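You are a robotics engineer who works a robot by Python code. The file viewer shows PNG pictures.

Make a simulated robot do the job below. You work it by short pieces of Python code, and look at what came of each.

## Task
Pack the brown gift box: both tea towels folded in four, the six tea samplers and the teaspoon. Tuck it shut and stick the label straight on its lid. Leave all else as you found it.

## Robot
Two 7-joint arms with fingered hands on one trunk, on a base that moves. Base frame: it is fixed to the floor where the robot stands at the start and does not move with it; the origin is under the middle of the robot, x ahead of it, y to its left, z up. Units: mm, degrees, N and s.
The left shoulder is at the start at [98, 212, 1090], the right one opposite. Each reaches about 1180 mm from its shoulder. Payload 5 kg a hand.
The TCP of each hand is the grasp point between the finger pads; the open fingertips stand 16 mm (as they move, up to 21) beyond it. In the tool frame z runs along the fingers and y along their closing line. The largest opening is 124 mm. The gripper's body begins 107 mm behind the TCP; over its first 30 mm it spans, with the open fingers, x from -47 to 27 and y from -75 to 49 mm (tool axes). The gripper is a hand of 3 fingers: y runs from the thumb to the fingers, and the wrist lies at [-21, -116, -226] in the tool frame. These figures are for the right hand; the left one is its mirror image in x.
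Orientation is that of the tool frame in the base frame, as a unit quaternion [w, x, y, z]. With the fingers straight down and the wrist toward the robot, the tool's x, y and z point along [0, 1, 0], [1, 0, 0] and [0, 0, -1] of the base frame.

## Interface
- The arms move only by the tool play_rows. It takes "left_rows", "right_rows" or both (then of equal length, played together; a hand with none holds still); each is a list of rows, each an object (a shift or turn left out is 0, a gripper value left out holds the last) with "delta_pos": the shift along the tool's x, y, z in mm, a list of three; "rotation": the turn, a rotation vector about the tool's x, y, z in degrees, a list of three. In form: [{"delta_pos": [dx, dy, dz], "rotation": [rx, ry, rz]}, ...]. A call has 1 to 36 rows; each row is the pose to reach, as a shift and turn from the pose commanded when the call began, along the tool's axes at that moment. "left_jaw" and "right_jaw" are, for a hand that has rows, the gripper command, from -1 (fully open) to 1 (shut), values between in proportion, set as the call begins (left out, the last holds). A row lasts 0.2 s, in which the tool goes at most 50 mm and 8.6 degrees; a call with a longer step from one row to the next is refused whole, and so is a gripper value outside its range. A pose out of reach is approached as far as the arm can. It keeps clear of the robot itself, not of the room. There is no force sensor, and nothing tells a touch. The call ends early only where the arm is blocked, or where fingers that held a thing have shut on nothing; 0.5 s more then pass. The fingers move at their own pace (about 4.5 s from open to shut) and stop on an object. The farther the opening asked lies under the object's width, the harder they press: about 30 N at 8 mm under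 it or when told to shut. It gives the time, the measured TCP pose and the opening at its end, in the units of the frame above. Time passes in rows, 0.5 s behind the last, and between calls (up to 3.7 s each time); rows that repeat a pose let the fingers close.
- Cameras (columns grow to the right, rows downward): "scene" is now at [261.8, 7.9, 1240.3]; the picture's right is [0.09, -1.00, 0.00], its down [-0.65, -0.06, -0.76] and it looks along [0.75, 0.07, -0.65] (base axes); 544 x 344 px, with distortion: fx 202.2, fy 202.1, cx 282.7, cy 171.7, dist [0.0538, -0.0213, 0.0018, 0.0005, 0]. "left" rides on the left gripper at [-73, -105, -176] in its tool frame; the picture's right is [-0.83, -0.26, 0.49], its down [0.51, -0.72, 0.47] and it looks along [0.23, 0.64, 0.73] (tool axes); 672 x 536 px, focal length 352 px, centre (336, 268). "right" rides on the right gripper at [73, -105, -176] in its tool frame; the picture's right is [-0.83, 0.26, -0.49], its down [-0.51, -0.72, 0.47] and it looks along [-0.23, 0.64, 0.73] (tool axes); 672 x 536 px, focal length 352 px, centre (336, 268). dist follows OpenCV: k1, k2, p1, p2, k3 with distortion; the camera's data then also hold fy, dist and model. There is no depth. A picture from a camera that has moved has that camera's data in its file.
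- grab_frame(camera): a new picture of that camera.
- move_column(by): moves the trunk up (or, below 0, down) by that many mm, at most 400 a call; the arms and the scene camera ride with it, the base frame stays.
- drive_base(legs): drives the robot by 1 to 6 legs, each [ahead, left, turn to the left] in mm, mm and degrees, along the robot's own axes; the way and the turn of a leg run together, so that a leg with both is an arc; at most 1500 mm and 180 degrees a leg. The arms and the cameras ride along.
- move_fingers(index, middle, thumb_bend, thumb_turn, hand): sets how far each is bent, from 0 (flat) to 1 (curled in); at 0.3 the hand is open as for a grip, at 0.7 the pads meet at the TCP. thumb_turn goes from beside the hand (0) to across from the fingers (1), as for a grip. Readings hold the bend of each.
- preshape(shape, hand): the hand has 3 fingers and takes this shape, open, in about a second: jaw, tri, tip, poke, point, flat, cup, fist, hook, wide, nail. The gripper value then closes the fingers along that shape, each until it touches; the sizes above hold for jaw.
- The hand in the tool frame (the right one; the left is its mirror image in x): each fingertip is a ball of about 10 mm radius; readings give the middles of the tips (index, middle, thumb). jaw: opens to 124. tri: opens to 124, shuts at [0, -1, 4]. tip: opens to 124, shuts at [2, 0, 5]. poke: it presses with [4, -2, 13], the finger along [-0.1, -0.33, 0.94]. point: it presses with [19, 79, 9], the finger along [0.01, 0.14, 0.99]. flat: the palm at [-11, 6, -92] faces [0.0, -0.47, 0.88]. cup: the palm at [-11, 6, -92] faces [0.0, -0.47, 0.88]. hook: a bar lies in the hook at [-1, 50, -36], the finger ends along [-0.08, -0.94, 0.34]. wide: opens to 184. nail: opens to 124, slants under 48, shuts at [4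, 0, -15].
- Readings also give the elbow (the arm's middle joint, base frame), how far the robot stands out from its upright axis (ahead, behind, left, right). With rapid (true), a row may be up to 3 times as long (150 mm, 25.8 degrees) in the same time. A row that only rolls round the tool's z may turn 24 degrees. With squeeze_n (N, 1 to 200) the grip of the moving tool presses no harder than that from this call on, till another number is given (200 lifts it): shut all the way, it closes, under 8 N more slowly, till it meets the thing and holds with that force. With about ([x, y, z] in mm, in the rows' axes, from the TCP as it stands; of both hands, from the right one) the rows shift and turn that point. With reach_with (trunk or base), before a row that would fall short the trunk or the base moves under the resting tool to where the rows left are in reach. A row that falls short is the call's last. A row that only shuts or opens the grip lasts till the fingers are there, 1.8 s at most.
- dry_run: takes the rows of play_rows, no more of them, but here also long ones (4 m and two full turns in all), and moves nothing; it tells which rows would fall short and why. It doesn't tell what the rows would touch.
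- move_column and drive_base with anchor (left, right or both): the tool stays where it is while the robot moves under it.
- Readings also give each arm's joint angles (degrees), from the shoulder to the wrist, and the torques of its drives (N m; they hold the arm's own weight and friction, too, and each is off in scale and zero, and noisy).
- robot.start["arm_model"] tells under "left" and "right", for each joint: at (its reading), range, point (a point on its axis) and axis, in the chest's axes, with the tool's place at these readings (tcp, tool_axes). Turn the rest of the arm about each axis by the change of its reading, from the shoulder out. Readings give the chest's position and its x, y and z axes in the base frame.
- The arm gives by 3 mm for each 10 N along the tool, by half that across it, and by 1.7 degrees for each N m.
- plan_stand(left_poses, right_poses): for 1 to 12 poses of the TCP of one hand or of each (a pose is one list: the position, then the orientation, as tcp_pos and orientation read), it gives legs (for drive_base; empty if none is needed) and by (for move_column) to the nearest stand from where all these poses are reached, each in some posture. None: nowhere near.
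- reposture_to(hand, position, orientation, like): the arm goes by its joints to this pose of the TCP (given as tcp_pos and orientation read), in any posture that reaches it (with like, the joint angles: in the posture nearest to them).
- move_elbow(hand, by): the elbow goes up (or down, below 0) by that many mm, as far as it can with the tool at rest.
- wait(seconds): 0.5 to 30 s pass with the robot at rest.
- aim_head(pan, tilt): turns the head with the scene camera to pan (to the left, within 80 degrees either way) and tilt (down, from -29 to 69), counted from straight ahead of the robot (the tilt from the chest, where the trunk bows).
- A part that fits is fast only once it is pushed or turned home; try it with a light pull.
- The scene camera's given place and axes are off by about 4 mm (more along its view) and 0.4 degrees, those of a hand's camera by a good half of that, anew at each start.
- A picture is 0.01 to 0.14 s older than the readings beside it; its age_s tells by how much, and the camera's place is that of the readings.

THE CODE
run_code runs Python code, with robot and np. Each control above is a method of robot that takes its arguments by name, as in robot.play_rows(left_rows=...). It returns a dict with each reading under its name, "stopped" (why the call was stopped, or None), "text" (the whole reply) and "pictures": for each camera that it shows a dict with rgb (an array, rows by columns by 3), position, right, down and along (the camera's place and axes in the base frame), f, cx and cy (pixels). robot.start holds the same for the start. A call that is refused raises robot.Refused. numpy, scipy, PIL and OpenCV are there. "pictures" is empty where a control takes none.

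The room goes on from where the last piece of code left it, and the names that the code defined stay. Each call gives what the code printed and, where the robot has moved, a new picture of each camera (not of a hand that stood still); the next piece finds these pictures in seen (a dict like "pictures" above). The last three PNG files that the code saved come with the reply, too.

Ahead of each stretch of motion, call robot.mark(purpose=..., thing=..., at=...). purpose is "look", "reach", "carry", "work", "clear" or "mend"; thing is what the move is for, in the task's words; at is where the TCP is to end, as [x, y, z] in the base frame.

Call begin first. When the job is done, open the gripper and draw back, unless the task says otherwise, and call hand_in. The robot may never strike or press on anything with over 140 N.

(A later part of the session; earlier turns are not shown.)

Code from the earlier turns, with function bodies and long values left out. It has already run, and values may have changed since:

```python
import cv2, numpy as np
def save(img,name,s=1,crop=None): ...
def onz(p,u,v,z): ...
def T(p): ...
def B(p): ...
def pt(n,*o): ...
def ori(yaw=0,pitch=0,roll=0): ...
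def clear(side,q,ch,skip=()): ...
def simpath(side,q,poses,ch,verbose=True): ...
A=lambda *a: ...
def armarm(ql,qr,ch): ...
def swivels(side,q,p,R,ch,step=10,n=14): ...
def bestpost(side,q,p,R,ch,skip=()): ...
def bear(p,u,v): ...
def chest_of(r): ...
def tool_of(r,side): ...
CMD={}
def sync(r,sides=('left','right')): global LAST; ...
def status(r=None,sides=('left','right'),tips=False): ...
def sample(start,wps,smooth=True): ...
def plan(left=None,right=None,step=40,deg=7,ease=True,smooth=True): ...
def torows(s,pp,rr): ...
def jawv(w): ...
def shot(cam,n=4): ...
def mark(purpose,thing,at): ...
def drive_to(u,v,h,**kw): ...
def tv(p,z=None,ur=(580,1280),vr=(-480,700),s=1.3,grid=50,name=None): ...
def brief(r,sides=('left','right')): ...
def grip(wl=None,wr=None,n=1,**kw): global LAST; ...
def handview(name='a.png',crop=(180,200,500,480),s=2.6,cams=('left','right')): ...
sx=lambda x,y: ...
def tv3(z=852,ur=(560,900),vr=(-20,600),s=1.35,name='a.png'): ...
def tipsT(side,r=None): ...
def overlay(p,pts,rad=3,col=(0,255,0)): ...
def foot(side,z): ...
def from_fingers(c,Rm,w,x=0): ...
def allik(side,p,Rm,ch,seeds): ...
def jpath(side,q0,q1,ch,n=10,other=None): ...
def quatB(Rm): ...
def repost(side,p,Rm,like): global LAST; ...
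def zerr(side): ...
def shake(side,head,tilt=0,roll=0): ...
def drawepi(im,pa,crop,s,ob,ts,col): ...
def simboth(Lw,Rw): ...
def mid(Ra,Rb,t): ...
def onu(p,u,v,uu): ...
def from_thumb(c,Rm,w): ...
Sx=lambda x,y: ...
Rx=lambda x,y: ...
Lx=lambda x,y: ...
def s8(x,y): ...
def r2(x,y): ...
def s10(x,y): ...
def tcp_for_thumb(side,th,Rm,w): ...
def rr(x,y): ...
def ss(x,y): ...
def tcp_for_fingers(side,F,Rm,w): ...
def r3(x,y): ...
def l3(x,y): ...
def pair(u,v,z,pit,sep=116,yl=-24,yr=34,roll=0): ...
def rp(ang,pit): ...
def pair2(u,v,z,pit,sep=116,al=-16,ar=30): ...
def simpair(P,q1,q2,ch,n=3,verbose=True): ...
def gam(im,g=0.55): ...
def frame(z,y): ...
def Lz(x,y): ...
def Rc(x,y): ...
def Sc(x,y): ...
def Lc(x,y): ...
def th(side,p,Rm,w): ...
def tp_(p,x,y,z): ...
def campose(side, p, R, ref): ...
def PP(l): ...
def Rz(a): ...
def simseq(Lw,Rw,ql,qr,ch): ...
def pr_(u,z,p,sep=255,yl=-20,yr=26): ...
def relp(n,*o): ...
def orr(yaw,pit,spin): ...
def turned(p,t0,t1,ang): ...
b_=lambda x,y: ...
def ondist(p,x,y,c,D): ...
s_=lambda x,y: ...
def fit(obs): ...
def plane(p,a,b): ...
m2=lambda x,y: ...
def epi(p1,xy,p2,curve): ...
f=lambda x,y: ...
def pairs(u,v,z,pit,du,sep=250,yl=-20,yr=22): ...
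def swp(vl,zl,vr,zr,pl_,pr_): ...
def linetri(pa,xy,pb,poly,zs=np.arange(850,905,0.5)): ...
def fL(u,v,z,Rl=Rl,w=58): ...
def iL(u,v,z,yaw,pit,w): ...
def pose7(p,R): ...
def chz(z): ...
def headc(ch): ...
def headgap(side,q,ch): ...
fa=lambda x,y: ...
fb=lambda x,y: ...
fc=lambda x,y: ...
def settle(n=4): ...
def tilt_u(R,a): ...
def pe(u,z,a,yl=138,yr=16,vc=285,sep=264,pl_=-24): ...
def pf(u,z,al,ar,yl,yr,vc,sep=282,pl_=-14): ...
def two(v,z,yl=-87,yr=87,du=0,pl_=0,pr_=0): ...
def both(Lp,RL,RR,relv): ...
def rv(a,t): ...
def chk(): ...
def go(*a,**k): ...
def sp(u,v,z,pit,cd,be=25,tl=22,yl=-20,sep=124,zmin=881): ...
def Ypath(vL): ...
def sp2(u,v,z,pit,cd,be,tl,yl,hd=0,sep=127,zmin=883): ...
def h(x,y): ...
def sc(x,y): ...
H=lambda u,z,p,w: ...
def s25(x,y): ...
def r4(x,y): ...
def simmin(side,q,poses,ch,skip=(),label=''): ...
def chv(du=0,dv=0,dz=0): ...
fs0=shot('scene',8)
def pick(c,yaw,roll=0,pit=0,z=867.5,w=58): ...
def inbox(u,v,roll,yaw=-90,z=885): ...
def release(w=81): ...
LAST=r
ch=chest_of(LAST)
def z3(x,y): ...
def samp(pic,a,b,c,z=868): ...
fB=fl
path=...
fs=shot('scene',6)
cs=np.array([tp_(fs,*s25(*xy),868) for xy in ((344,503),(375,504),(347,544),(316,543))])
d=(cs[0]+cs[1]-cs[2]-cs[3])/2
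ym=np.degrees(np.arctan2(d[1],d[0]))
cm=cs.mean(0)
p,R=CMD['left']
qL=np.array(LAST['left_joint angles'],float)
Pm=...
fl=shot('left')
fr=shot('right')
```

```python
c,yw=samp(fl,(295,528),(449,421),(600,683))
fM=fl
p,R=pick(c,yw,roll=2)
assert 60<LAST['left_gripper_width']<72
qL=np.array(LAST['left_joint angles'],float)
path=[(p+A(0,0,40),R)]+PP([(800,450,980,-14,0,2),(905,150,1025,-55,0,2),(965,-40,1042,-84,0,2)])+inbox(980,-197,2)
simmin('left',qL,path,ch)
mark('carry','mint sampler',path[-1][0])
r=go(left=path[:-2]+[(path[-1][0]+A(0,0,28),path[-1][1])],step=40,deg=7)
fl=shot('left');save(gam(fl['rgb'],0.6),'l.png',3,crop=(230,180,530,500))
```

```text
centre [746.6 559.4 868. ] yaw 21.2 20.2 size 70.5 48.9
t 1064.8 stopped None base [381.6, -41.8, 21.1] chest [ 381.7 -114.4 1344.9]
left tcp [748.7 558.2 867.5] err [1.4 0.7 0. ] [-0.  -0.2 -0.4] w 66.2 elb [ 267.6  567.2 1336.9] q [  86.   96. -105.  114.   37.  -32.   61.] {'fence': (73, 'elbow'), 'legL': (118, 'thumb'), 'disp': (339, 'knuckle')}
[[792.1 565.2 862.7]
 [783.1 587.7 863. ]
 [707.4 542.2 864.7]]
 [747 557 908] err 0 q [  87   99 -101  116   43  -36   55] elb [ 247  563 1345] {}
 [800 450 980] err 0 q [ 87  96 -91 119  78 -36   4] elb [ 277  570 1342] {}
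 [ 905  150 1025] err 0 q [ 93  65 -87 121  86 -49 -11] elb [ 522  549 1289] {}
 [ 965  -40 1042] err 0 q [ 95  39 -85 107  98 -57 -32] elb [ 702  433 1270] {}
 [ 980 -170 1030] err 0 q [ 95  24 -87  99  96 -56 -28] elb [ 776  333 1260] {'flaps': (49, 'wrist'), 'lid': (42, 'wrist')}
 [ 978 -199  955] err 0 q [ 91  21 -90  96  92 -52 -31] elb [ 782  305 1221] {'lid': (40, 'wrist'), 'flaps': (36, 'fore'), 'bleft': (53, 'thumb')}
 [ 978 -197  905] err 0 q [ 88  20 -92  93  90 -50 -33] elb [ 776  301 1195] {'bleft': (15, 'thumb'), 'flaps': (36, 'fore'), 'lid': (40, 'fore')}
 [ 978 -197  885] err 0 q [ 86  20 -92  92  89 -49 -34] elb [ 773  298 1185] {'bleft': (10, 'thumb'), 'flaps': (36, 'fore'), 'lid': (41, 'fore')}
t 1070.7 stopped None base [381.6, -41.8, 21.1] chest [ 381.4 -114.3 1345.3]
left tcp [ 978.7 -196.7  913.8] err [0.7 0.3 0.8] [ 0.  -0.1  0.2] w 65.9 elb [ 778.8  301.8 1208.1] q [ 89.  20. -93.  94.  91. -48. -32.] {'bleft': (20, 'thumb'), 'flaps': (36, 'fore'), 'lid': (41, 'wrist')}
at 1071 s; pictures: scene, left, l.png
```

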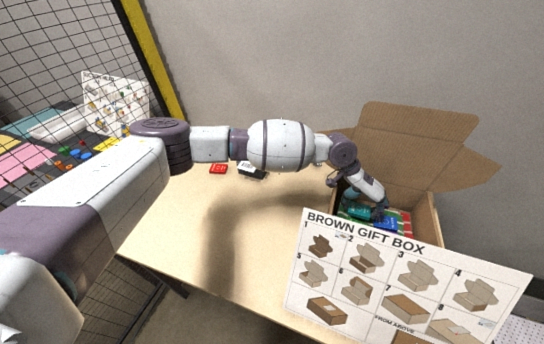

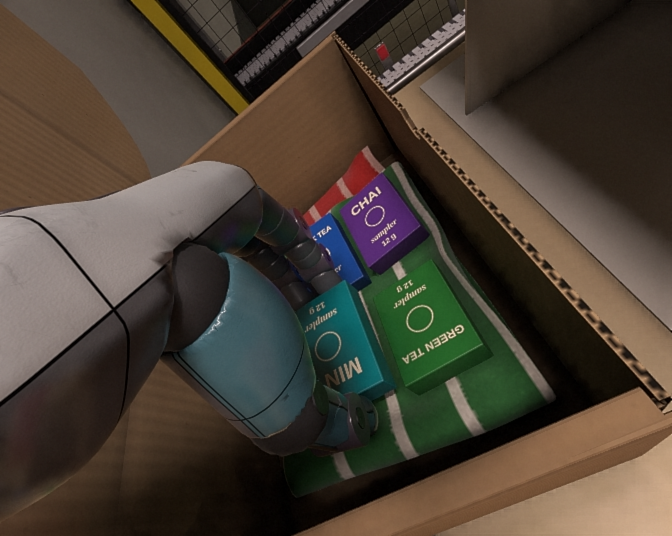

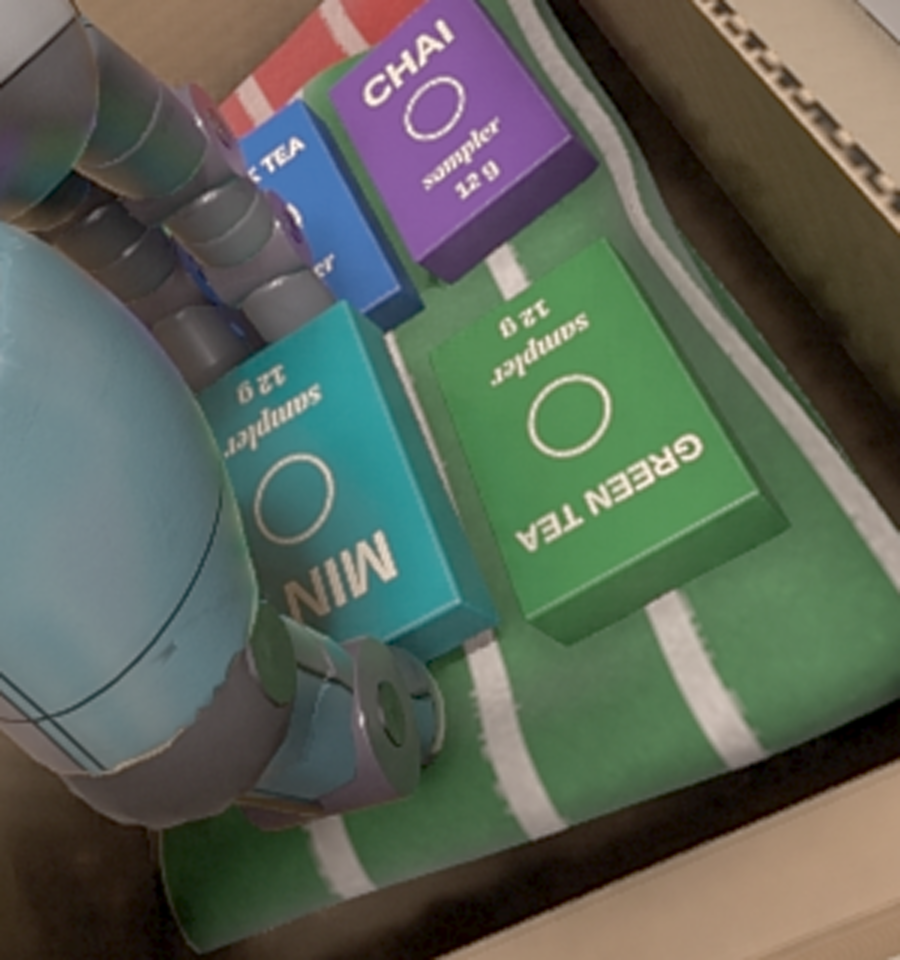

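```python
samp(fl,(431,354),(605,238),(757,490),886); far=[T(onz(fl,*z3(*xy),886)) for xy in ((431,354),(528,618))]
held=[T(onz(fl,*z3(*xy),914)) for xy in ((347,299),(463,600))]
print(np.round(far,1),np.round(held,1)); gap=min(held[0][0]-far[0][0],held[1][0]-far[1][0]); print('gap',gap)
cr=np.array([T(onz(fM,*xy,868)) for xy in ((441,64),(504,17),(537,32),(466,83))]); print(np.round(cr),cr.mean(0)); d=(cr[1]+cr[2]-cr[0]-cr[3])/2; yr_=np.degrees(np.arctan2(d[1],d[0])); print(yr_)
R=CMD['left'][1]; p=A(978+max(0,3.5-gap),-197,885)
r=go(left=[(p+A(0,0,18),R),(p,R)],step=10,ease=False)
qL=np.array(LAST['left_joint angles'],float)
Pr=[(p+A(0,0,30),R),(p+A(-2,-4,95),R)]+PP([(968,-120,1038,-88,0,3),(960,150,1030,-78,0,5),(1015,360,985,-73,0,8),(1035,405,920,-72,0,8)])
simmin('left',qL,Pr,ch)
mark('clear','mint sampler',Pr[1][0]); release(79)
mark('reach','rooibos sampler',A(1036,407,868))
r=go(left=Pr[:3],step=36,quiet=True)
r=go(left=Pr[3:],wl=94,step=40)
fl=shot('left');fr=shot('right')
save(gam(fl['rgb'],0.7),'l.png',3,crop=(230,180,530,500));save(gam(fr['rgb'],0.6),'r.png',4,crop=(150,160,350,380))
```

```text
centre [ 928.9 -198.9  886. ] yaw -90.4 -86.5 size 64.6 46.9
[[ 952.1 -229.7  886. ]
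 [ 954.7 -166.   886. ]] [[ 957.1 -234.   914. ]
 [ 956.4 -163.7  914. ]]
gap 1.6986662165420512
[[1049.  445.  868.]
 [1066.  378.  868.]
 [1016.  365.  868.]
 [ 999.  432.  868.]] [1032.8  405.1  868. ]
-75.82634227241418
t 1071.6 stopped None base [381.6, -41.8, 21.1] chest [ 381.4 -114.3 1345.3]
left tcp [ 980.4 -196.2  885.5] err [0.6 0.8 0.5] [ 0.  -0.2  0.2] w 65.9 elb [ 775.8  297.2 1191.1] q [ 87.  20. -94.  92.  90. -48. -34.] {'bleft': (10, 'thumb'), 'flaps': (34, 'fore'), 'lid': (39, 'fore')}
 [ 980 -197  915] err 0 q [ 89  20 -93  94  91 -49 -33] elb [ 779  301 1206] {'bleft': (12, 'thumb'), 'flaps': (34, 'fore'), 'lid': (39, 'fore')}
 [ 978 -201  980] err 0 q [ 93  21 -90  97  93 -52 -29] elb [ 786  306 1240] {'flaps': (35, 'fore'), 'bleft': (37, 'thumb'), 'lid': (40, 'fore')}
 [ 968 -120 1038] err 0 q [ 97  31 -88 104  96 -55 -29] elb [ 749  378 1273] {'flaps': (45, 'wrist'), 'lid': (46, 'wrist')}
 [ 960  150 1030] err 0 q [ 93  58 -85 108 104 -56 -46] elb [ 580  524 1282] {}
 [1015  360  985] err 0 q [ 89  62 -81  86 115 -60 -72] elb [ 538  540 1270] {}
 [1035  405  920] err 0 q [ 84  59 -81  75 117 -59 -81] elb [ 557  527 1244] {}
t 1078.8 stopped None base [381.6, -41.9, 21.1] chest [ 381.3 -114.6 1344.5]
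left tcp [1036.   404.8  920.5] err [ 1.  -0.2  0.5] [ 0.2 -0.2 -0.1] w 94.7 elb [ 559.5  526.9 1246.1] q [ 85.  59. -82.  75. 118. -59. -82.] {'disp': (78, 'knuckle'), 'fence': (113, 'elbow'), 'wall': (221, 'knuckle')}
at 1079 s; pictures: scene, left, l.png, r.png
```

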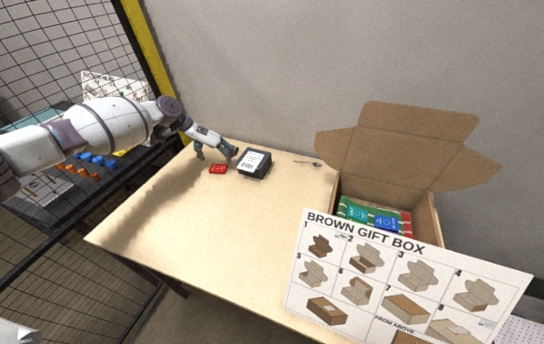

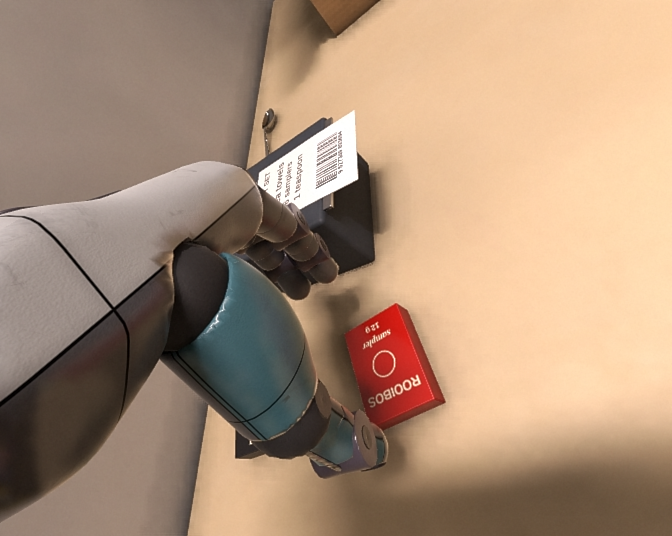

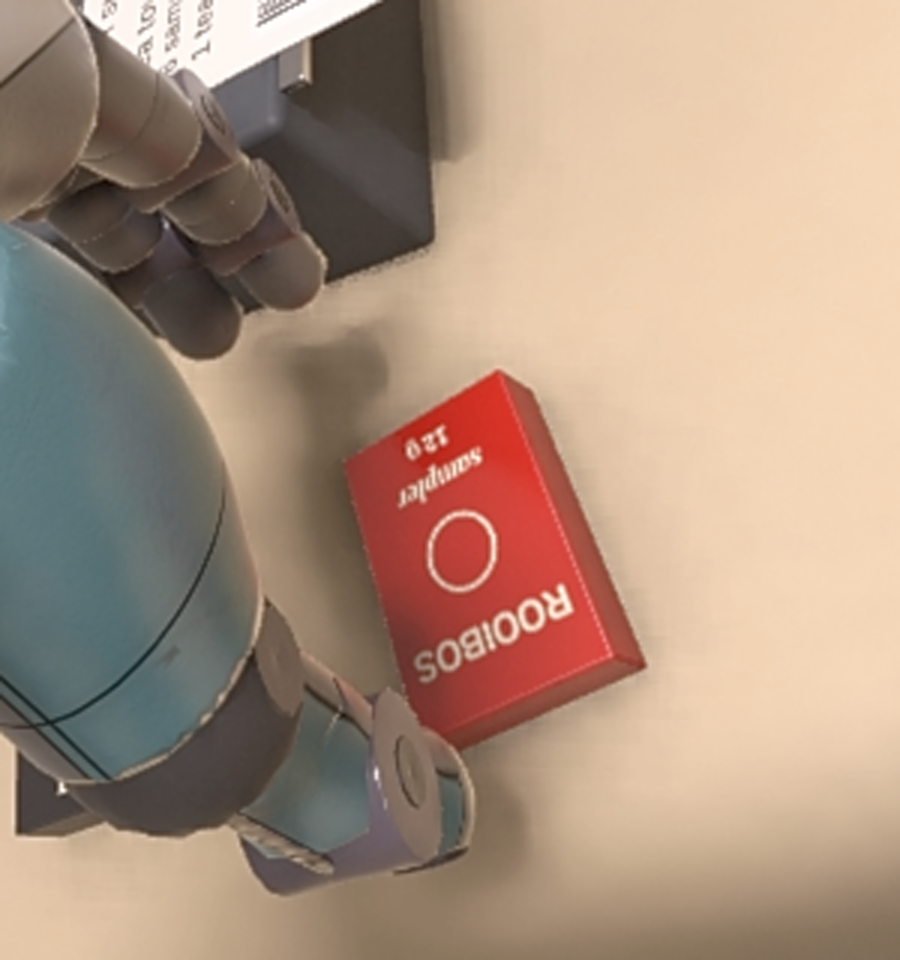

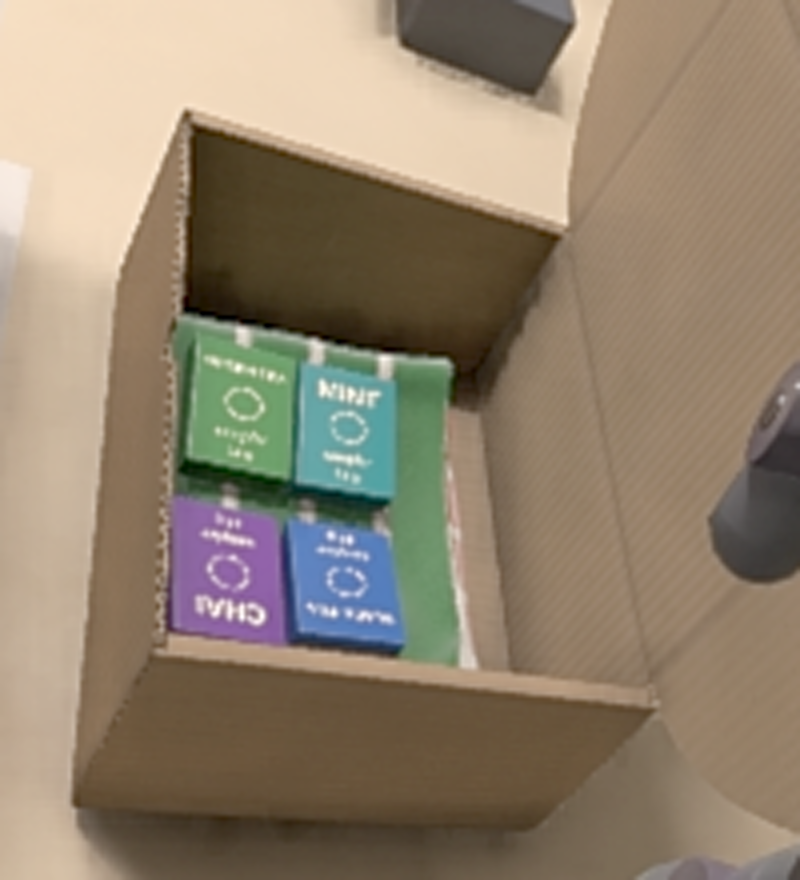

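```python
c,yw=samp(fl,(342,461),(499,370),(612,655))
fRo=fl
print('disp corner',np.round(T(onz(fl,*z3(434,243),850))))
p,R=pick(c,yw,roll=10,z=868.5)
assert 60<LAST['left_gripper_width']<72
qL=np.array(LAST['left_joint angles'],float)
path=[(p+A(-2,0,45),R)]+PP([(1000,340,990,-76,0,9),(960,150,1030,-80,0,8),(970,-40,1042,-86,0,7)])+inbox(1034,-293,11.5,z=886)
simmin('left',qL,path,ch);
```

```text
centre [1033.   404.5  868. ] yaw -75.5 -75.9 size 70.6 49.2
disp corner [1043.  310.  850.]
t 1082.2 stopped None base [381.6, -41.8, 21.1] chest [ 381.8 -114.1 1344.4]
left tcp [1031.9  403.9  868.6] err [ 0.8 -0.1  0.1] [ 0.2 -0.1 -0. ] w 65.3 elb [ 559.7  520.  1221. ] q [ 80.  58. -81.  73. 118. -57. -89.] {'disp': (51, 'knuckle'), 'fence': (120, 'elbow'), 'wall': (230, 'knuckle')}
[[1034.4  362.   862. ]
 [1058.3  367.3  866.8]
 [1021.6  448.   864.9]]
 [1029  404  914] err 0 q [ 83  60 -81  76 118 -59 -86] elb [ 551  529 1240] {'disp': (59, 'knuckle')}
 [1000  340  990] err 0 q [ 88  64 -81  90 114 -60 -72] elb [ 529  544 1272] {}
 [ 960  150 1030] err 0 q [ 93  58 -84 109 103 -55 -48] elb [ 574  526 1280] {}
 [ 970  -40 1042] err 0 q [ 96  40 -87 109  95 -54 -33] elb [ 699  437 1275] {}
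 [ 985 -170 1030] err 0 q [ 96  25 -89 102  90 -53 -26] elb [ 774  340 1267] {'flaps': (58, 'palm'), 'lid': (55, 'wrist')}
 [1027 -285  956] err 0 q [ 92  11 -92  89  82 -47 -27] elb [ 813  229 1227] {'lid': (22, 'wrist'), 'flaps': (21, 'wrist')}
 [1032 -293  906] err 0 q [ 89   9 -94  85  81 -44 -29] elb [ 810  213 1200] {'flaps': (16, 'wrist'), 'lid': (17, 'wrist'), 'bright': (41, 'knuckle')}
 [1032 -293  886] err 0 q [ 88   9 -94  83  80 -43 -30] elb [ 807  210 1189] {'flaps': (17, 'wrist'), 'lid': (18, 'wrist'), 'bright': (39, 'knuckle')}
at 1082 s; pictures: scene, left
```

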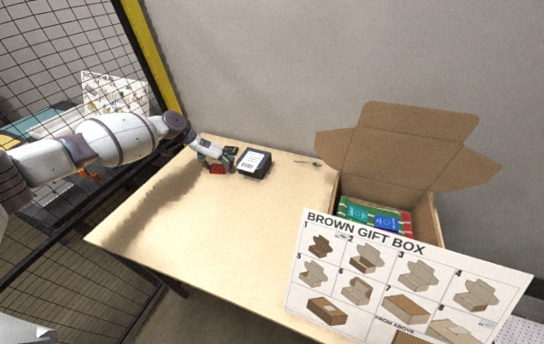

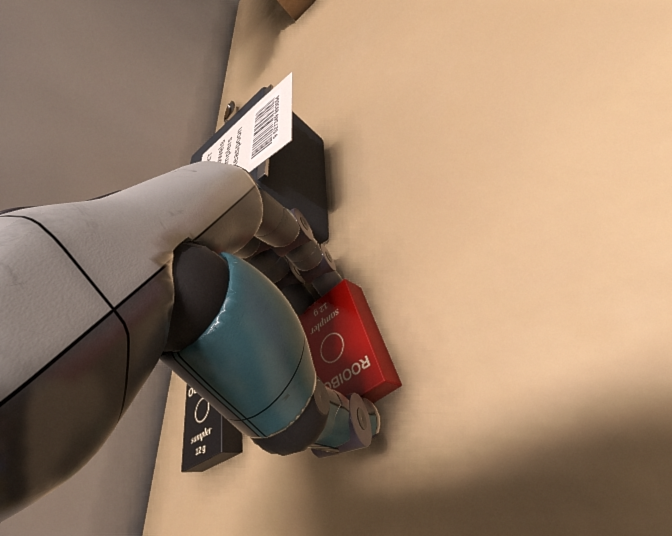

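```python
mark('carry','rooibos sampler',path[-1][0])
r=go(left=path[:-2]+[(path[-1][0]+A(0,0,27),path[-1][1])],step=38,deg=7)
fl=shot('left');save(gam(fl['rgb'],0.6),'l.png',3,crop=(230,180,530,500))
```

```text
t 1087.5 stopped None base [381.7, -41.8, 21.1] chest [ 381.7 -114.2 1344.7]
left tcp [1032.7 -293.1  913.6] err [ 0.7 -0.1  0.6] [-0.1  0.2 -0.1] w 65.3 elb [ 812.2  214.4 1206.1] q [ 90.   9. -94.  85.  82. -44. -29.] {'flaps': (15, 'wrist'), 'lid': (16, 'wrist'), 'bright': (43, 'knuckle')}
at 1087 s; pictures: scene, left, l.png
```

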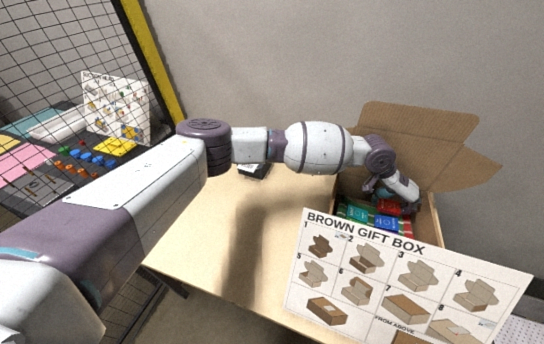

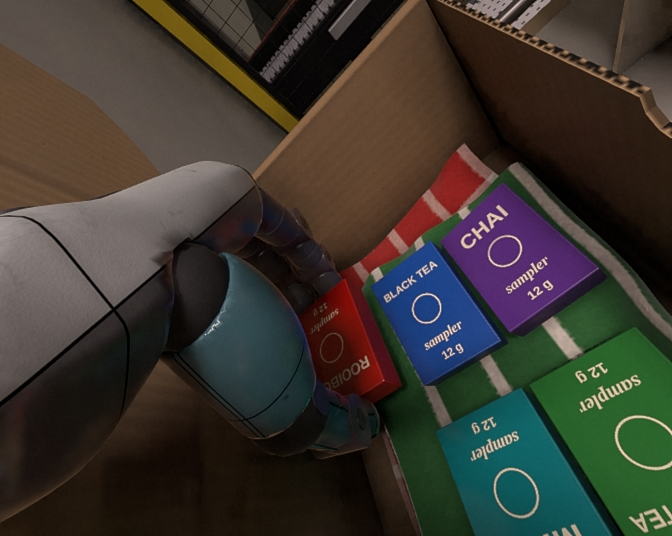

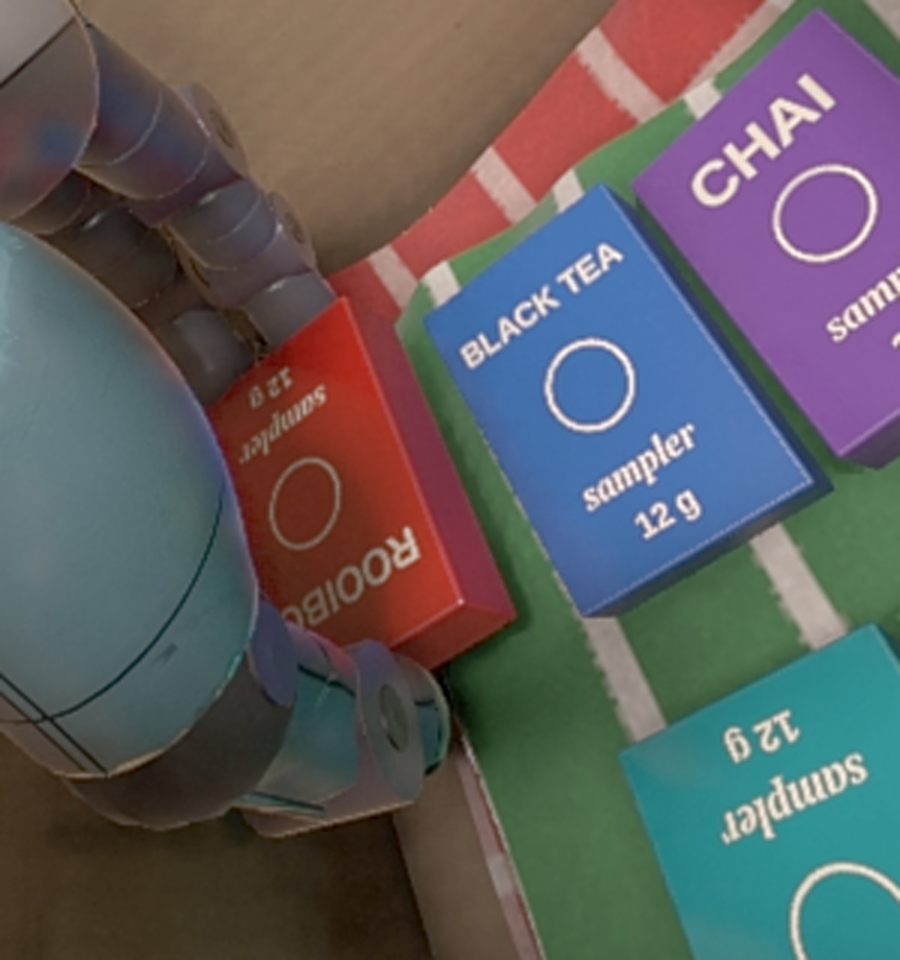

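```python
for z in (882,886): samp(fl,(424,317),(601,184),(814,480),z)
far=[T(onz(fl,*z3(*xy),884)) for xy in ((424,317),(583,615))]
held=[T(onz(fl,*z3(*xy),912.5)) for xy in ((343,297),(462,601))]
print(np.round(far,1),np.round(held,1)); gap=min(held[0][0]-far[0][0],held[1][0]-far[1][0]); print('gap',gap,'mint far',np.round(T(onz(fl,*z3(620,752),885))),'towel edge',np.round(T(onz(fl,*z3(500,850),866))))
R=CMD['left'][1]; p=A(1032+np.clip(4-gap,-5,4),-293,885)
r=go(left=[(p+A(0,0,18),R),(p,R)],step=10,ease=False)
qL=np.array(LAST['left_joint angles'],float)
Po=[(p+A(-1,0,30),R),(p+A(-8,10,95),R)]+PP([(985,-170,1030,-88,0,8),(965,0,1040,-85,0,8),(985,190,1030,-80,0,9),(1115,385,990,-79,0,10),(1165,419,920,-79,0,10)])
simmin('left',qL,Po+PP([(1165,420,868,-79,0,10)]),ch)
mark('clear','rooibos sampler',Po[1][0]); release(80)
mark('reach','oolong sampler',A(1166,420,868))
r=go(left=Po[:3],step=36,quiet=True)
r=go(left=Po[3:],wl=94,step=40)
fl=shot('left');fr=shot('right')
save(gam(fl['rgb'],0.7),'l.png',3,crop=(230,180,530,500));save(gam(fr['rgb'],0.6),'r.png',4,crop=(150,160,350,380))
```

```text
centre [ 981.7 -296.6  882. ] yaw -87.8 -90.3 size 77.8 51.1
centre [ 980.6 -294.4  886. ] yaw -87.8 -90.3 size 76.1 50.0
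[[1007.9 -334.1  884. ]
 [1002.4 -256.7  884. ]] [[1010.9 -329.5  912.5]
 [1010.  -258.7  912.5]]
gap 3.0770239099686023 mint far [1006. -233.  885.] towel edge [1046. -232.  866.]
t 1088.5 stopped None base [381.6, -41.8, 21.0] chest [ 381.3 -114.3 1345.1]
left tcp [1032.8 -292.8  884.4] err [-0.2  0.2 -0.6] [-0.1  0.1 -0.1] w 65.0 elb [ 808.   209.1 1192.1] q [ 88.   9. -95.  83.  81. -42. -31.] {'flaps': (15, 'wrist'), 'lid': (16, 'wrist'), 'bright': (40, 'knuckle')}
 [1032 -293  915] err 0 q [ 90   9 -94  85  82 -44 -29] elb [ 812  214 1209] {'flaps': (16, 'wrist'), 'lid': (17, 'wrist'), 'bright': (40, 'knuckle')}
 [1025 -283  980] err 0 q [ 94  11 -92  90  83 -47 -26] elb [ 816  234 1245] {'flaps': (19, 'wrist'), 'lid': (20, 'wrist'), 'bright': (55, 'knuckle')}
 [ 985 -170 1030] err 0 q [ 97  25 -90 103  89 -51 -25] elb [ 773  342 1273] {'flaps': (30, 'wrist'), 'lid': (31, 'wrist')}
 [ 965    0 1040] err 0 q [ 96  44 -87 111  96 -53 -36] elb [ 672  463 1282] {}
 [ 985  190 1030] err 0 q [ 94  59 -84 104 106 -56 -55] elb [ 571  528 1284] {}
 [1115  385  990] err 0 q [ 91  49 -80  63 118 -69 -87] elb [ 634  488 1261] {}
 [1165  419  920] err 0 q [  89   37  -79   37  120  -73 -102] elb [ 704  420 1229] {}
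 [1165  420  868] err 0 q [  86   33  -79   30  121  -73 -107] elb [ 718  394 1205] {}
t 1096.7 stopped None base [381.7, -41.8, 21.0] chest [ 382.1 -114.4 1344.1]
left tcp [1166.4  418.4  919.6] err [ 1.4 -0.6 -0.4] [-0.1  0.3 -0.2] w 93.0 elb [ 708.2  416.2 1228.9] q [  89.   37.  -79.   36.  120.  -74. -102.] {'disp': (88, 'knuckle'), 'wall': (96, 'knuckle'), 'fence': (148, 'fore')}
at 1097 s; pictures: scene, left, l.png, r.png
```

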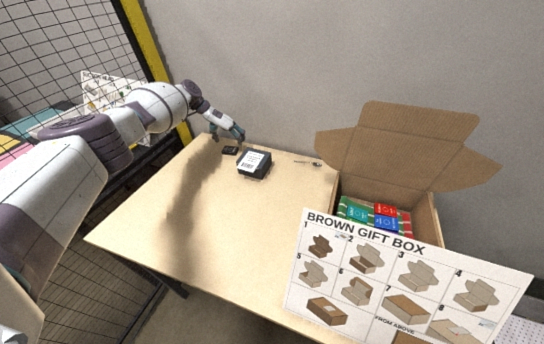

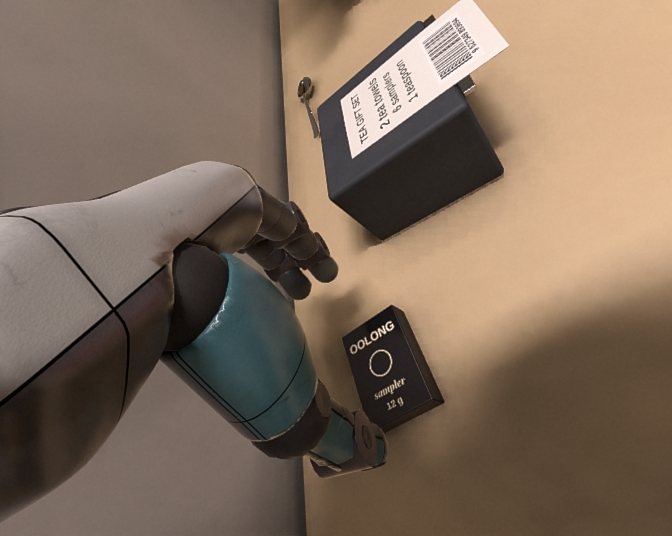

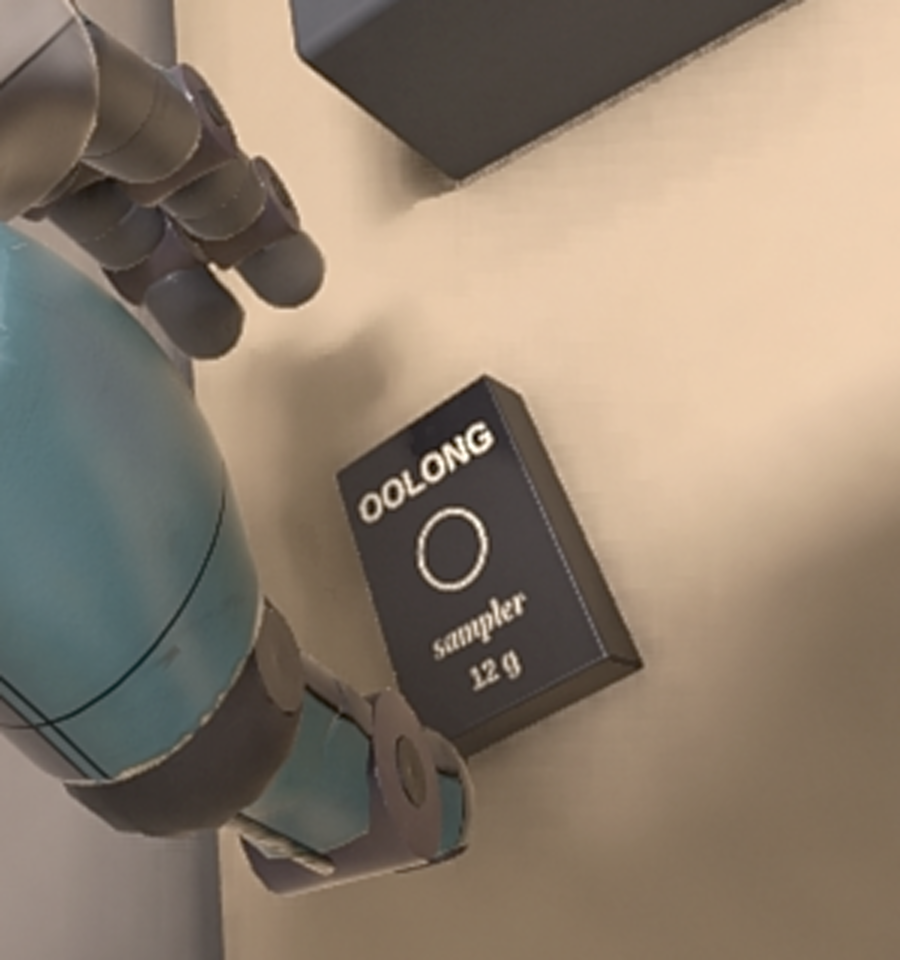

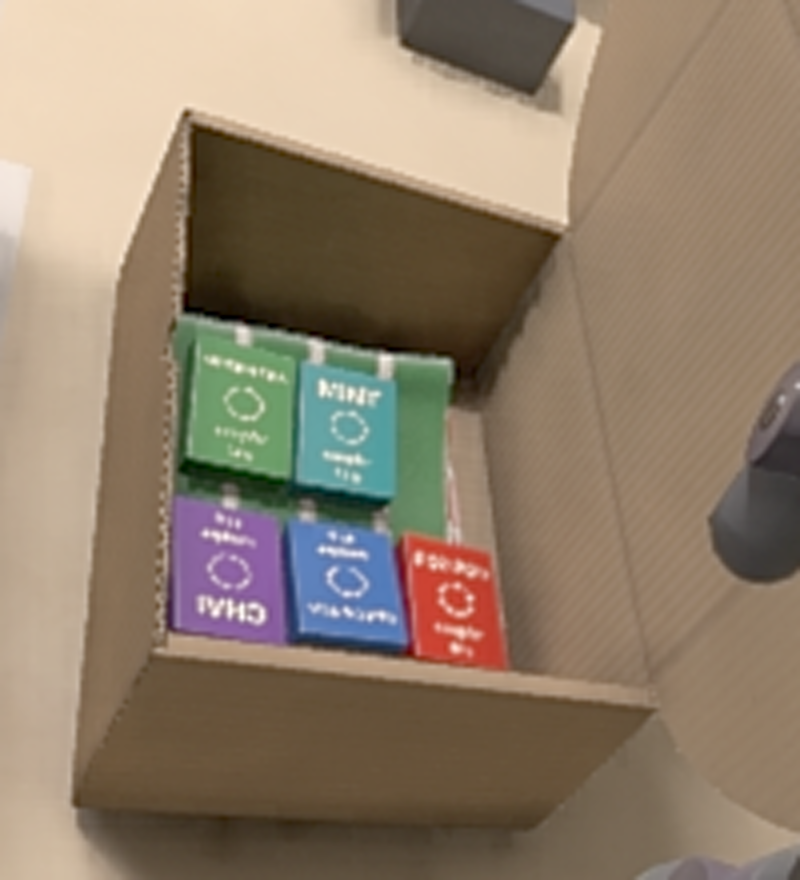

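```python
c,yw=samp(fl,(335,473),(486,375),(607,655))
fO=fl
p,R=pick(c,yw,roll=10,z=868.5)
assert 60<LAST['left_gripper_width']<72
qL=np.array(LAST['left_joint angles'],float)
path=[(p+A(-2,0,45),R)]+PP([(1105,385,995,-79,0,10),(980,190,1035,-80,0,9),(968,-30,1042,-86,0,8)])+inbox(1034,-197,11.5,z=886)
simmin('left',qL,path,ch)
mark('carry','oolong sampler',path[-1][0])
r=go(left=path[:-2]+[(path[-1][0]+A(0,0,29),path[-1][1])],step=38,deg=7)
fl=shot('left');save(gam(fl['rgb'],0.6),'l.png',3,crop=(230,180,530,500))
```

```text
centre [1166.2  420.1  868. ] yaw -80.5 -80.9 size 70.4 49.1
t 1100.5 stopped None base [381.6, -41.8, 21.1] chest [ 381.9 -114.3 1344.1]
left tcp [1165.9  419.3  868.3] err [ 1.6 -0.5 -0.2] [ 0.  -0.3  0.1] w 65.9 elb [ 723.2  388.9 1203.1] q [  86.   33.  -77.   28.  120.  -74. -109.] {'disp': (66, 'knuckle'), 'wall': (97, 'knuckle'), 'fence': (147, 'fore')}
[[1165.6  377.1  862.3]
 [1188.9  380.5  865.4]
 [1159.3  462.8  864.4]]
 [1162  420  914] err 0 q [  88   37  -77   36  119  -75 -103] elb [ 706  416 1224] {}
 [1105  385  995] err 0 q [ 90  51 -78  65 117 -69 -86] elb [ 624  494 1259] {}
 [ 980  190 1035] err 0 q [ 92  59 -82 105 106 -57 -55] elb [ 567  530 1280] {}
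 [ 968  -30 1042] err 0 q [ 96  41 -86 110  94 -54 -34] elb [ 691  444 1274] {}
 [ 985 -170 1030] err 0 q [ 96  25 -88 102  90 -53 -26] elb [ 773  340 1265] {'flaps': (58, 'palm'), 'lid': (55, 'wrist')}
 [1027 -199  956] err 0 q [ 91  20 -91  94  85 -48 -33] elb [ 785  300 1225] {'lid': (22, 'wrist'), 'flaps': (21, 'wrist'), 'bleft': (52, 'thumb')}
 [1032 -197  906] err 0 q [ 88  19 -92  91  84 -45 -35] elb [ 781  293 1199] {'flaps': (16, 'wrist'), 'lid': (17, 'wrist'), 'bleft': (15, 'thumb')}
 [1032 -197  886] err 0 q [ 87  19 -93  89  83 -44 -36] elb [ 779  290 1189] {'bleft': (10, 'thumb'), 'flaps': (17, 'wrist'), 'lid': (18, 'wrist')}
t 1106.0 stopped None base [381.6, -41.8, 21.1] chest [ 382.  -114.2 1344.1]
left tcp [1032.8 -196.8  915.1] err [0.8 0.2 0.1] [ 0.1  0.1 -0.3] w 65.9 elb [ 784.5  294.5 1209.9] q [ 90.  19. -93.  91.  85. -45. -35.] {'flaps': (15, 'wrist'), 'lid': (16, 'wrist'), 'bleft': (19, 'thumb')}
at 1106 s; pictures: scene, left, l.png
```

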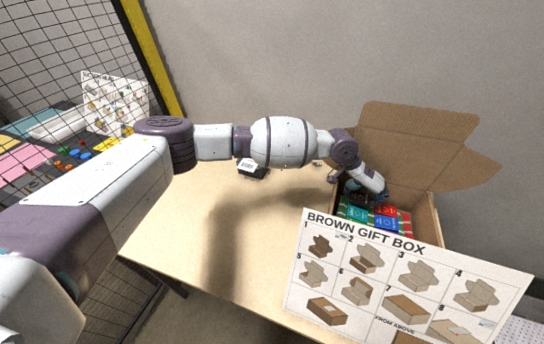

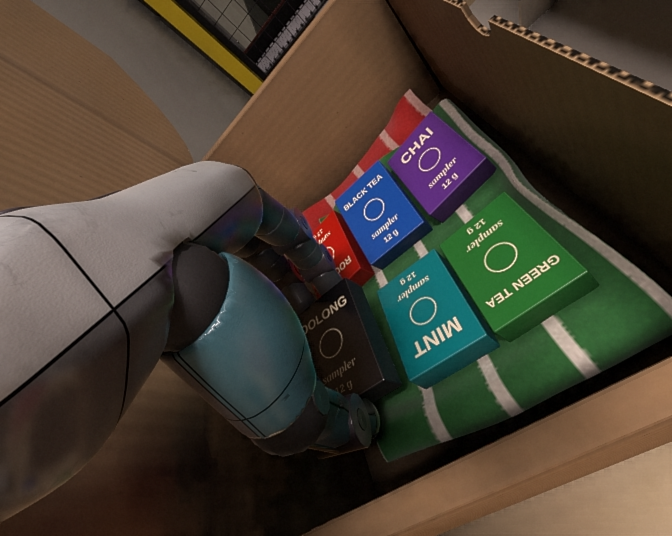

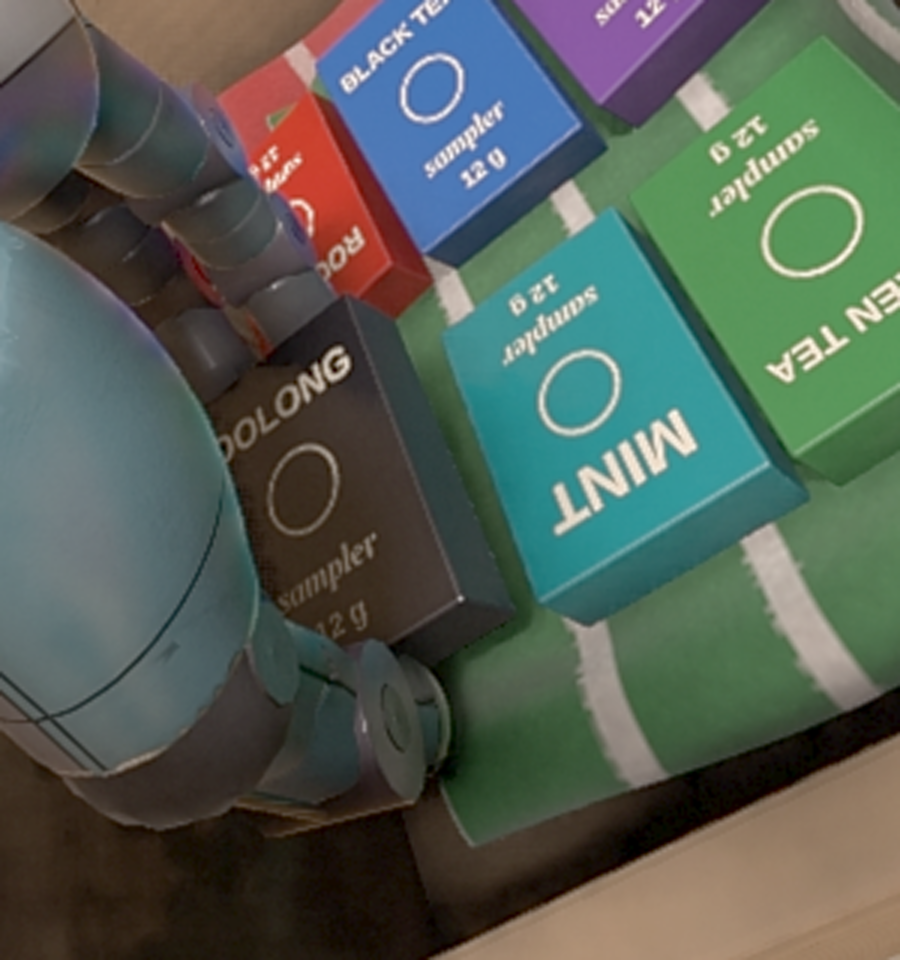

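```python
far=[T(onz(fl,*z3(*xy),886)) for xy in ((443,335),(542,601))]
held=[T(onz(fl,*z3(*xy),914)) for xy in ((347,296),(461,600))]
print(np.round(far,1),np.round(held,1)); gap=min(held[0][0]-far[0][0],held[1][0]-far[1][0]); print('gap',gap)
R=CMD['left'][1]; p=A(1032+np.clip(3.5-gap,-5,4),-197,885)
r=go(left=[(p+A(0,0,18),R),(p,R)],step=10,ease=False)
mark('clear','oolong sampler',p+A(-8,0,95)); release(79)
save(gam(fB['rgb'],0.7),'a.png',6,crop=(195,435,340,536)); save(gam(fO['rgb'],0.7),'b.png',10,crop=(280,65,345,150)); save(gam(fs0['rgb'],0.8),'c.png',14,crop=(305,145,355,170))
```

```text
[[1004.9 -229.7  886. ]
 [1008.7 -166.3  886. ]] [[1009.7 -232.5  914. ]
 [1010.2 -162.7  914. ]]
gap 1.4370727489302908
t 1107.1 stopped None base [381.6, -41.8, 21.1] chest [ 382.  -114.3 1344.1]
left tcp [1034.4 -196.8  884.7] err [ 0.4  0.2 -0.3] [ 0.3  0.2 -0.2] w 65.9 elb [ 781.1  288.1 1192. ] q [ 88.  19. -93.  89.  84. -44. -37.] {'bleft': (10, 'thumb'), 'flaps': (13, 'wrist'), 'lid': (14, 'wrist')}
at 1109 s; pictures: scene, left, a.png, b.png, c.png
```

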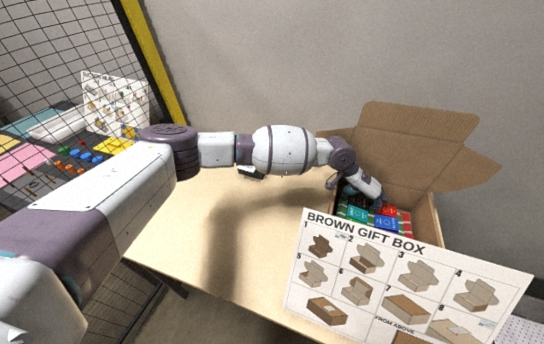

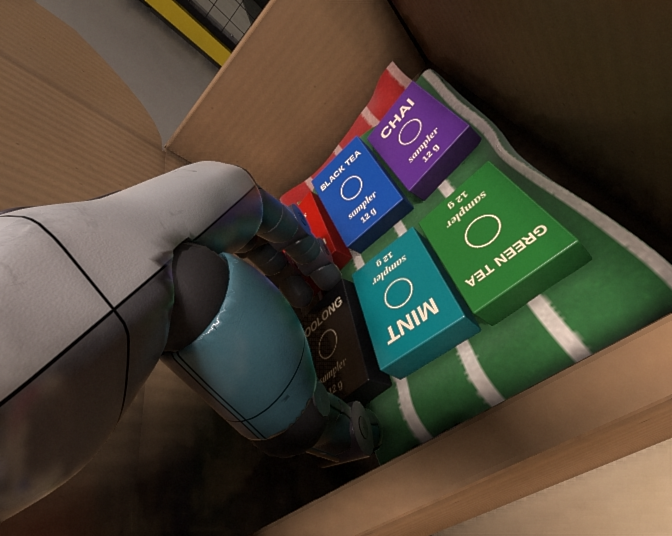

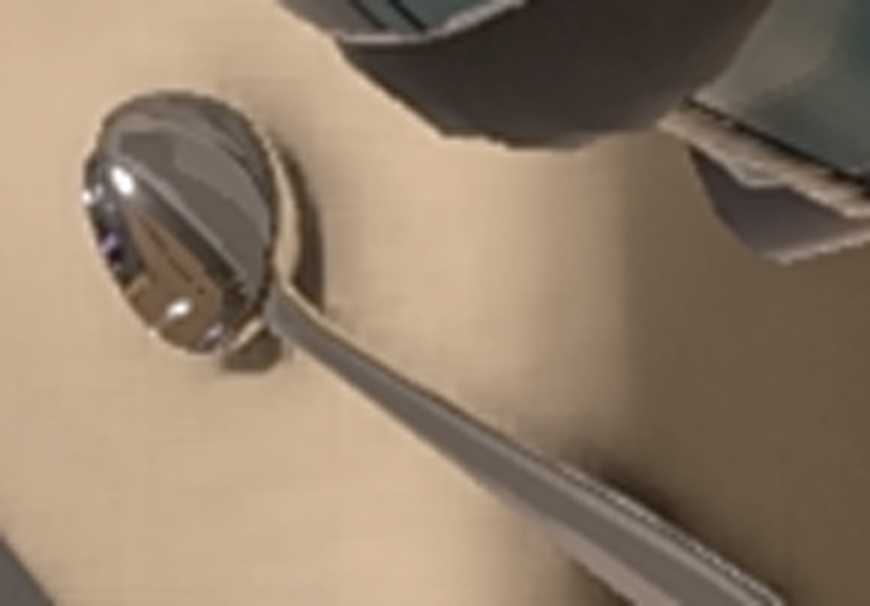

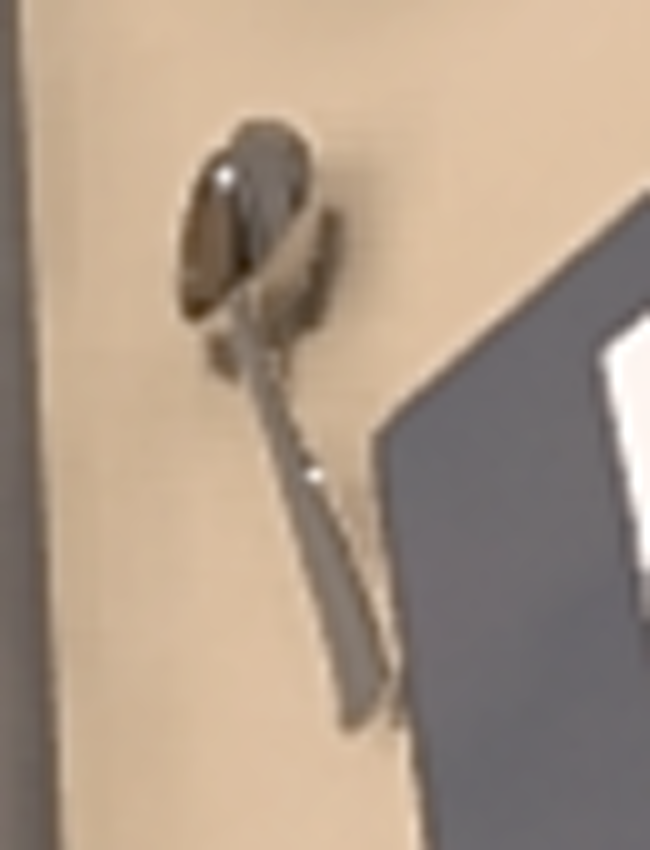

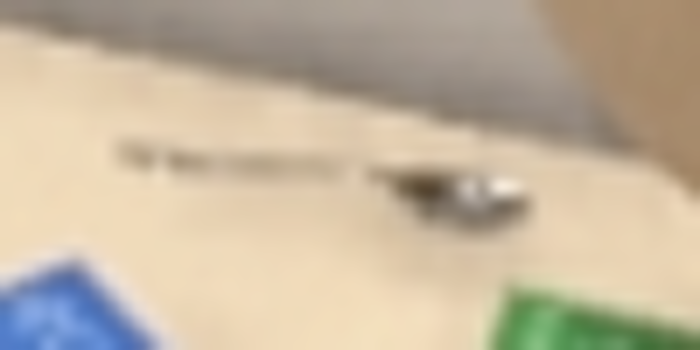

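```python
pt('neck',(fB,240.8,484.2),(fO,304,95))
pt('tip',(fB,217.5,450.8),(fO,305.5,77))
print('neck rays',[np.round(T(onz(fB,240.8,484.2,z)),1) for z in (855,860,865)],[np.round(T(onz(fO,304,95,z)),1) for z in (855,860,865)],[np.round(T(onz(fs0,332.5,157.5,z)),1) for z in (855,860,865)])
print('end',[np.round(T(onz(fO,316.5,136,z)),1) for z in (852,856)],[np.round(T(onz(fs0,313.5,156,z)),1) for z in (852,856)])
polyO=[(304,95),(308,106),(312,118),(316,134)]
for xy in ((255,497),(275,512),(295,524),(312,534)): print(xy,linetri(fB,xy,fO,polyO,zs=np.arange(850,870,.5)),np.round(T(onz(fB,*xy,855)),1))
qL=np.array(LAST['left_joint angles'],float)
def camd(p,R):
    c=p+R@A(-73,-105,-182); w=p+R@A(21,-116,-226); tip=lambda x:np.hypot(x[0]-1081,max(x[1]-4,0))
    return np.round(c),round(tip(c)),np.round(w),round(tip(w))
for v_,yw,ro in ((45,5,0),(45,5,-10),(45,5,-20),(45,-20,0),(45,-30,0),(45,-40,0),(60,-20,0),(60,5,-10),(45,-20,-10)):
    print(v_,yw,ro,camd(A(1205,v_,855),ori(yw,0,ro)))
```

```text
neck [1205.7   18.9  864.1] [0.3, 0.3]
tip [1198.4  -20.1  864.7] [0.4, 0.4]
neck rays [array([1209.3,   10.7,  855. ]), array([1207.1,   15.2,  860. ]), array([1204.9,   19.7,  865. ])] [array([1212.7,   -1.6,  855. ]), array([1209. ,    9.6,  860. ]), array([1205.4,   20.8,  865. ])] [array([1226.1,   17.9,  855. ]), array([1220.1,   17.8,  860. ]), array([1214.1,   17.7,  865. ])]
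end [array([1203.3,  103.8,  852. ]), array([1200.6,  110.8,  856. ])] [array([1209.5,  107.6,  852. ]), array([1204.8,  106.9,  856. ])]
(255, 497) (np.float64(0.08), array([1211.5,   25.3,  850. ])) [1209.3   29.4  855. ]
(275, 512) (np.float64(0.84), array([1210. ,   48.5,  850. ])) [1207.8   52.2  855. ]
(295, 524) (np.float64(0.13), array([1207.1,   68.6,  850. ])) [1205.    71.8  855. ]
(312, 534) (np.float64(0.0), array([1202.5,   87.4,  855.5])) [1202.7   87.1  855. ]
45 5 0 (array([1107.,  -37., 1037.]), 26, array([1088.,   56., 1081.]), 52)
45 5 -10 (array([1104.,   -4., 1047.]), 23, array([1084.,   95., 1074.]), 91)
45 5 -20 (array([1101.,   30., 1051.]), 32, array([1081.,  132., 1060.]), 128)
45 -20 0 (array([1081.,   12., 1037.]), 8, array([1103.,  104., 1081.]), 103)
45 -30 0 (array([1078.,   34., 1037.]), 30, array([1115.,  121., 1081.]), 122)
45 -40 0 (array([1078.,   57., 1037.]), 53, array([1130.,  136., 1081.]), 140)
60 -20 0 (array([1081.,   27., 1037.]), 23, array([1103.,  119., 1081.]), 118)
60 5 -10 (array([1104.,   11., 1047.]), 24, array([1084.,  110., 1074.]), 106)
45 -20 -10 (array([1093.,   43., 1047.]), 41, array([1116.,  141., 1074.]), 142)
at 1109 s; pictures: none, as the robot has not moved
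```

```python
p,R=CMD['left']; qL=np.array(LAST['left_joint angles'],float)
Ps1=[(p+A(-1,0,30),R),(p+A(-8,-3,95),R)]+PP([(990,-130,1035,-88,0,7),(975,60,1030,-78,0,2)])
Ps2=PP([(1050,150,1010,-55,0,-3),(1160,140,965,-25,0,-9),(1200,62,900,-13,0,-13)])
q=simmin('left',qL,Ps1+Ps2+PP([(1205,34,862,-12,0,-13)]),ch)
print(camd(A(1205,34,862),ori(-12,0,-13)))
mark('reach','teaspoon',A(1205,34,862))
r=go(left=Ps1,step=36,quiet=True)
r=robot.preshape(shape='nail',hand='left'); LAST=r; print(r['left_fingertips'],r['left_gripper_width'],r['left_bend'])
fl=shot('left');fr=shot('right')
save(gam(fl['rgb'],0.7),'l.png',1.5);save(gam(fr['rgb'],0.6),'r.png',4,crop=(150,160,350,380))
```

```text
[1033 -197  915] err 0 q [ 89  19 -93  91  85 -45 -35] elb [ 783  294 1208] {'flaps': (15, 'wrist'), 'lid': (16, 'wrist'), 'bleft': (19, 'thumb')}
 [1026 -200  980] err 0 q [ 94  20 -91  95  86 -48 -31] elb [ 789  303 1242] {'flaps': (18, 'wrist'), 'lid': (19, 'wrist'), 'bleft': (35, 'thumb')}
 [ 990 -130 1035] err 0 q [ 97  29 -88 103  93 -53 -30] elb [ 756  368 1272] {'flaps': (29, 'wrist'), 'lid': (30, 'wrist')}
 [ 975   60 1030] err 0 q [ 95  48 -86 106 101 -56 -36] elb [ 645  483 1276] {'flaps': (54, 'palm'), 'lid': (56, 'palm')}
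 [1050  150 1010] err 0 q [ 94  50 -86  95 100 -52 -25] elb [ 633  491 1274] {'flaps': (58, 'knuckle')}
 [1160  140  965] err 0 q [ 94  41 -90  82  86 -43   8] elb [ 691  441 1260] {}
 [1200   62  900] err 0 q [ 91  31 -93  75  74 -38  31] elb [ 737  380 1226] {'wall': (28, 'knuckle'), 'flaps': (24, 'cam')}
 [1205   34  862] err 0 q [ 88  28 -94  72  70 -36  35] elb [ 748  355 1206] {'flaps': (-3, 'cam'), 'wall': (24, 'knuckle')}
(array([1096.,   26., 1056.]), 27, array([1106.,  128., 1077.]), 126)
[[-0.9, 67.2, 5.0], [13.3, -4.7, -54.5], [0.2, -72.8, 1.7]] 111.8 [0.32, 0.92, 0.34, 0.98]
at 1114 s; pictures: scene, left, l.png, r.png
```

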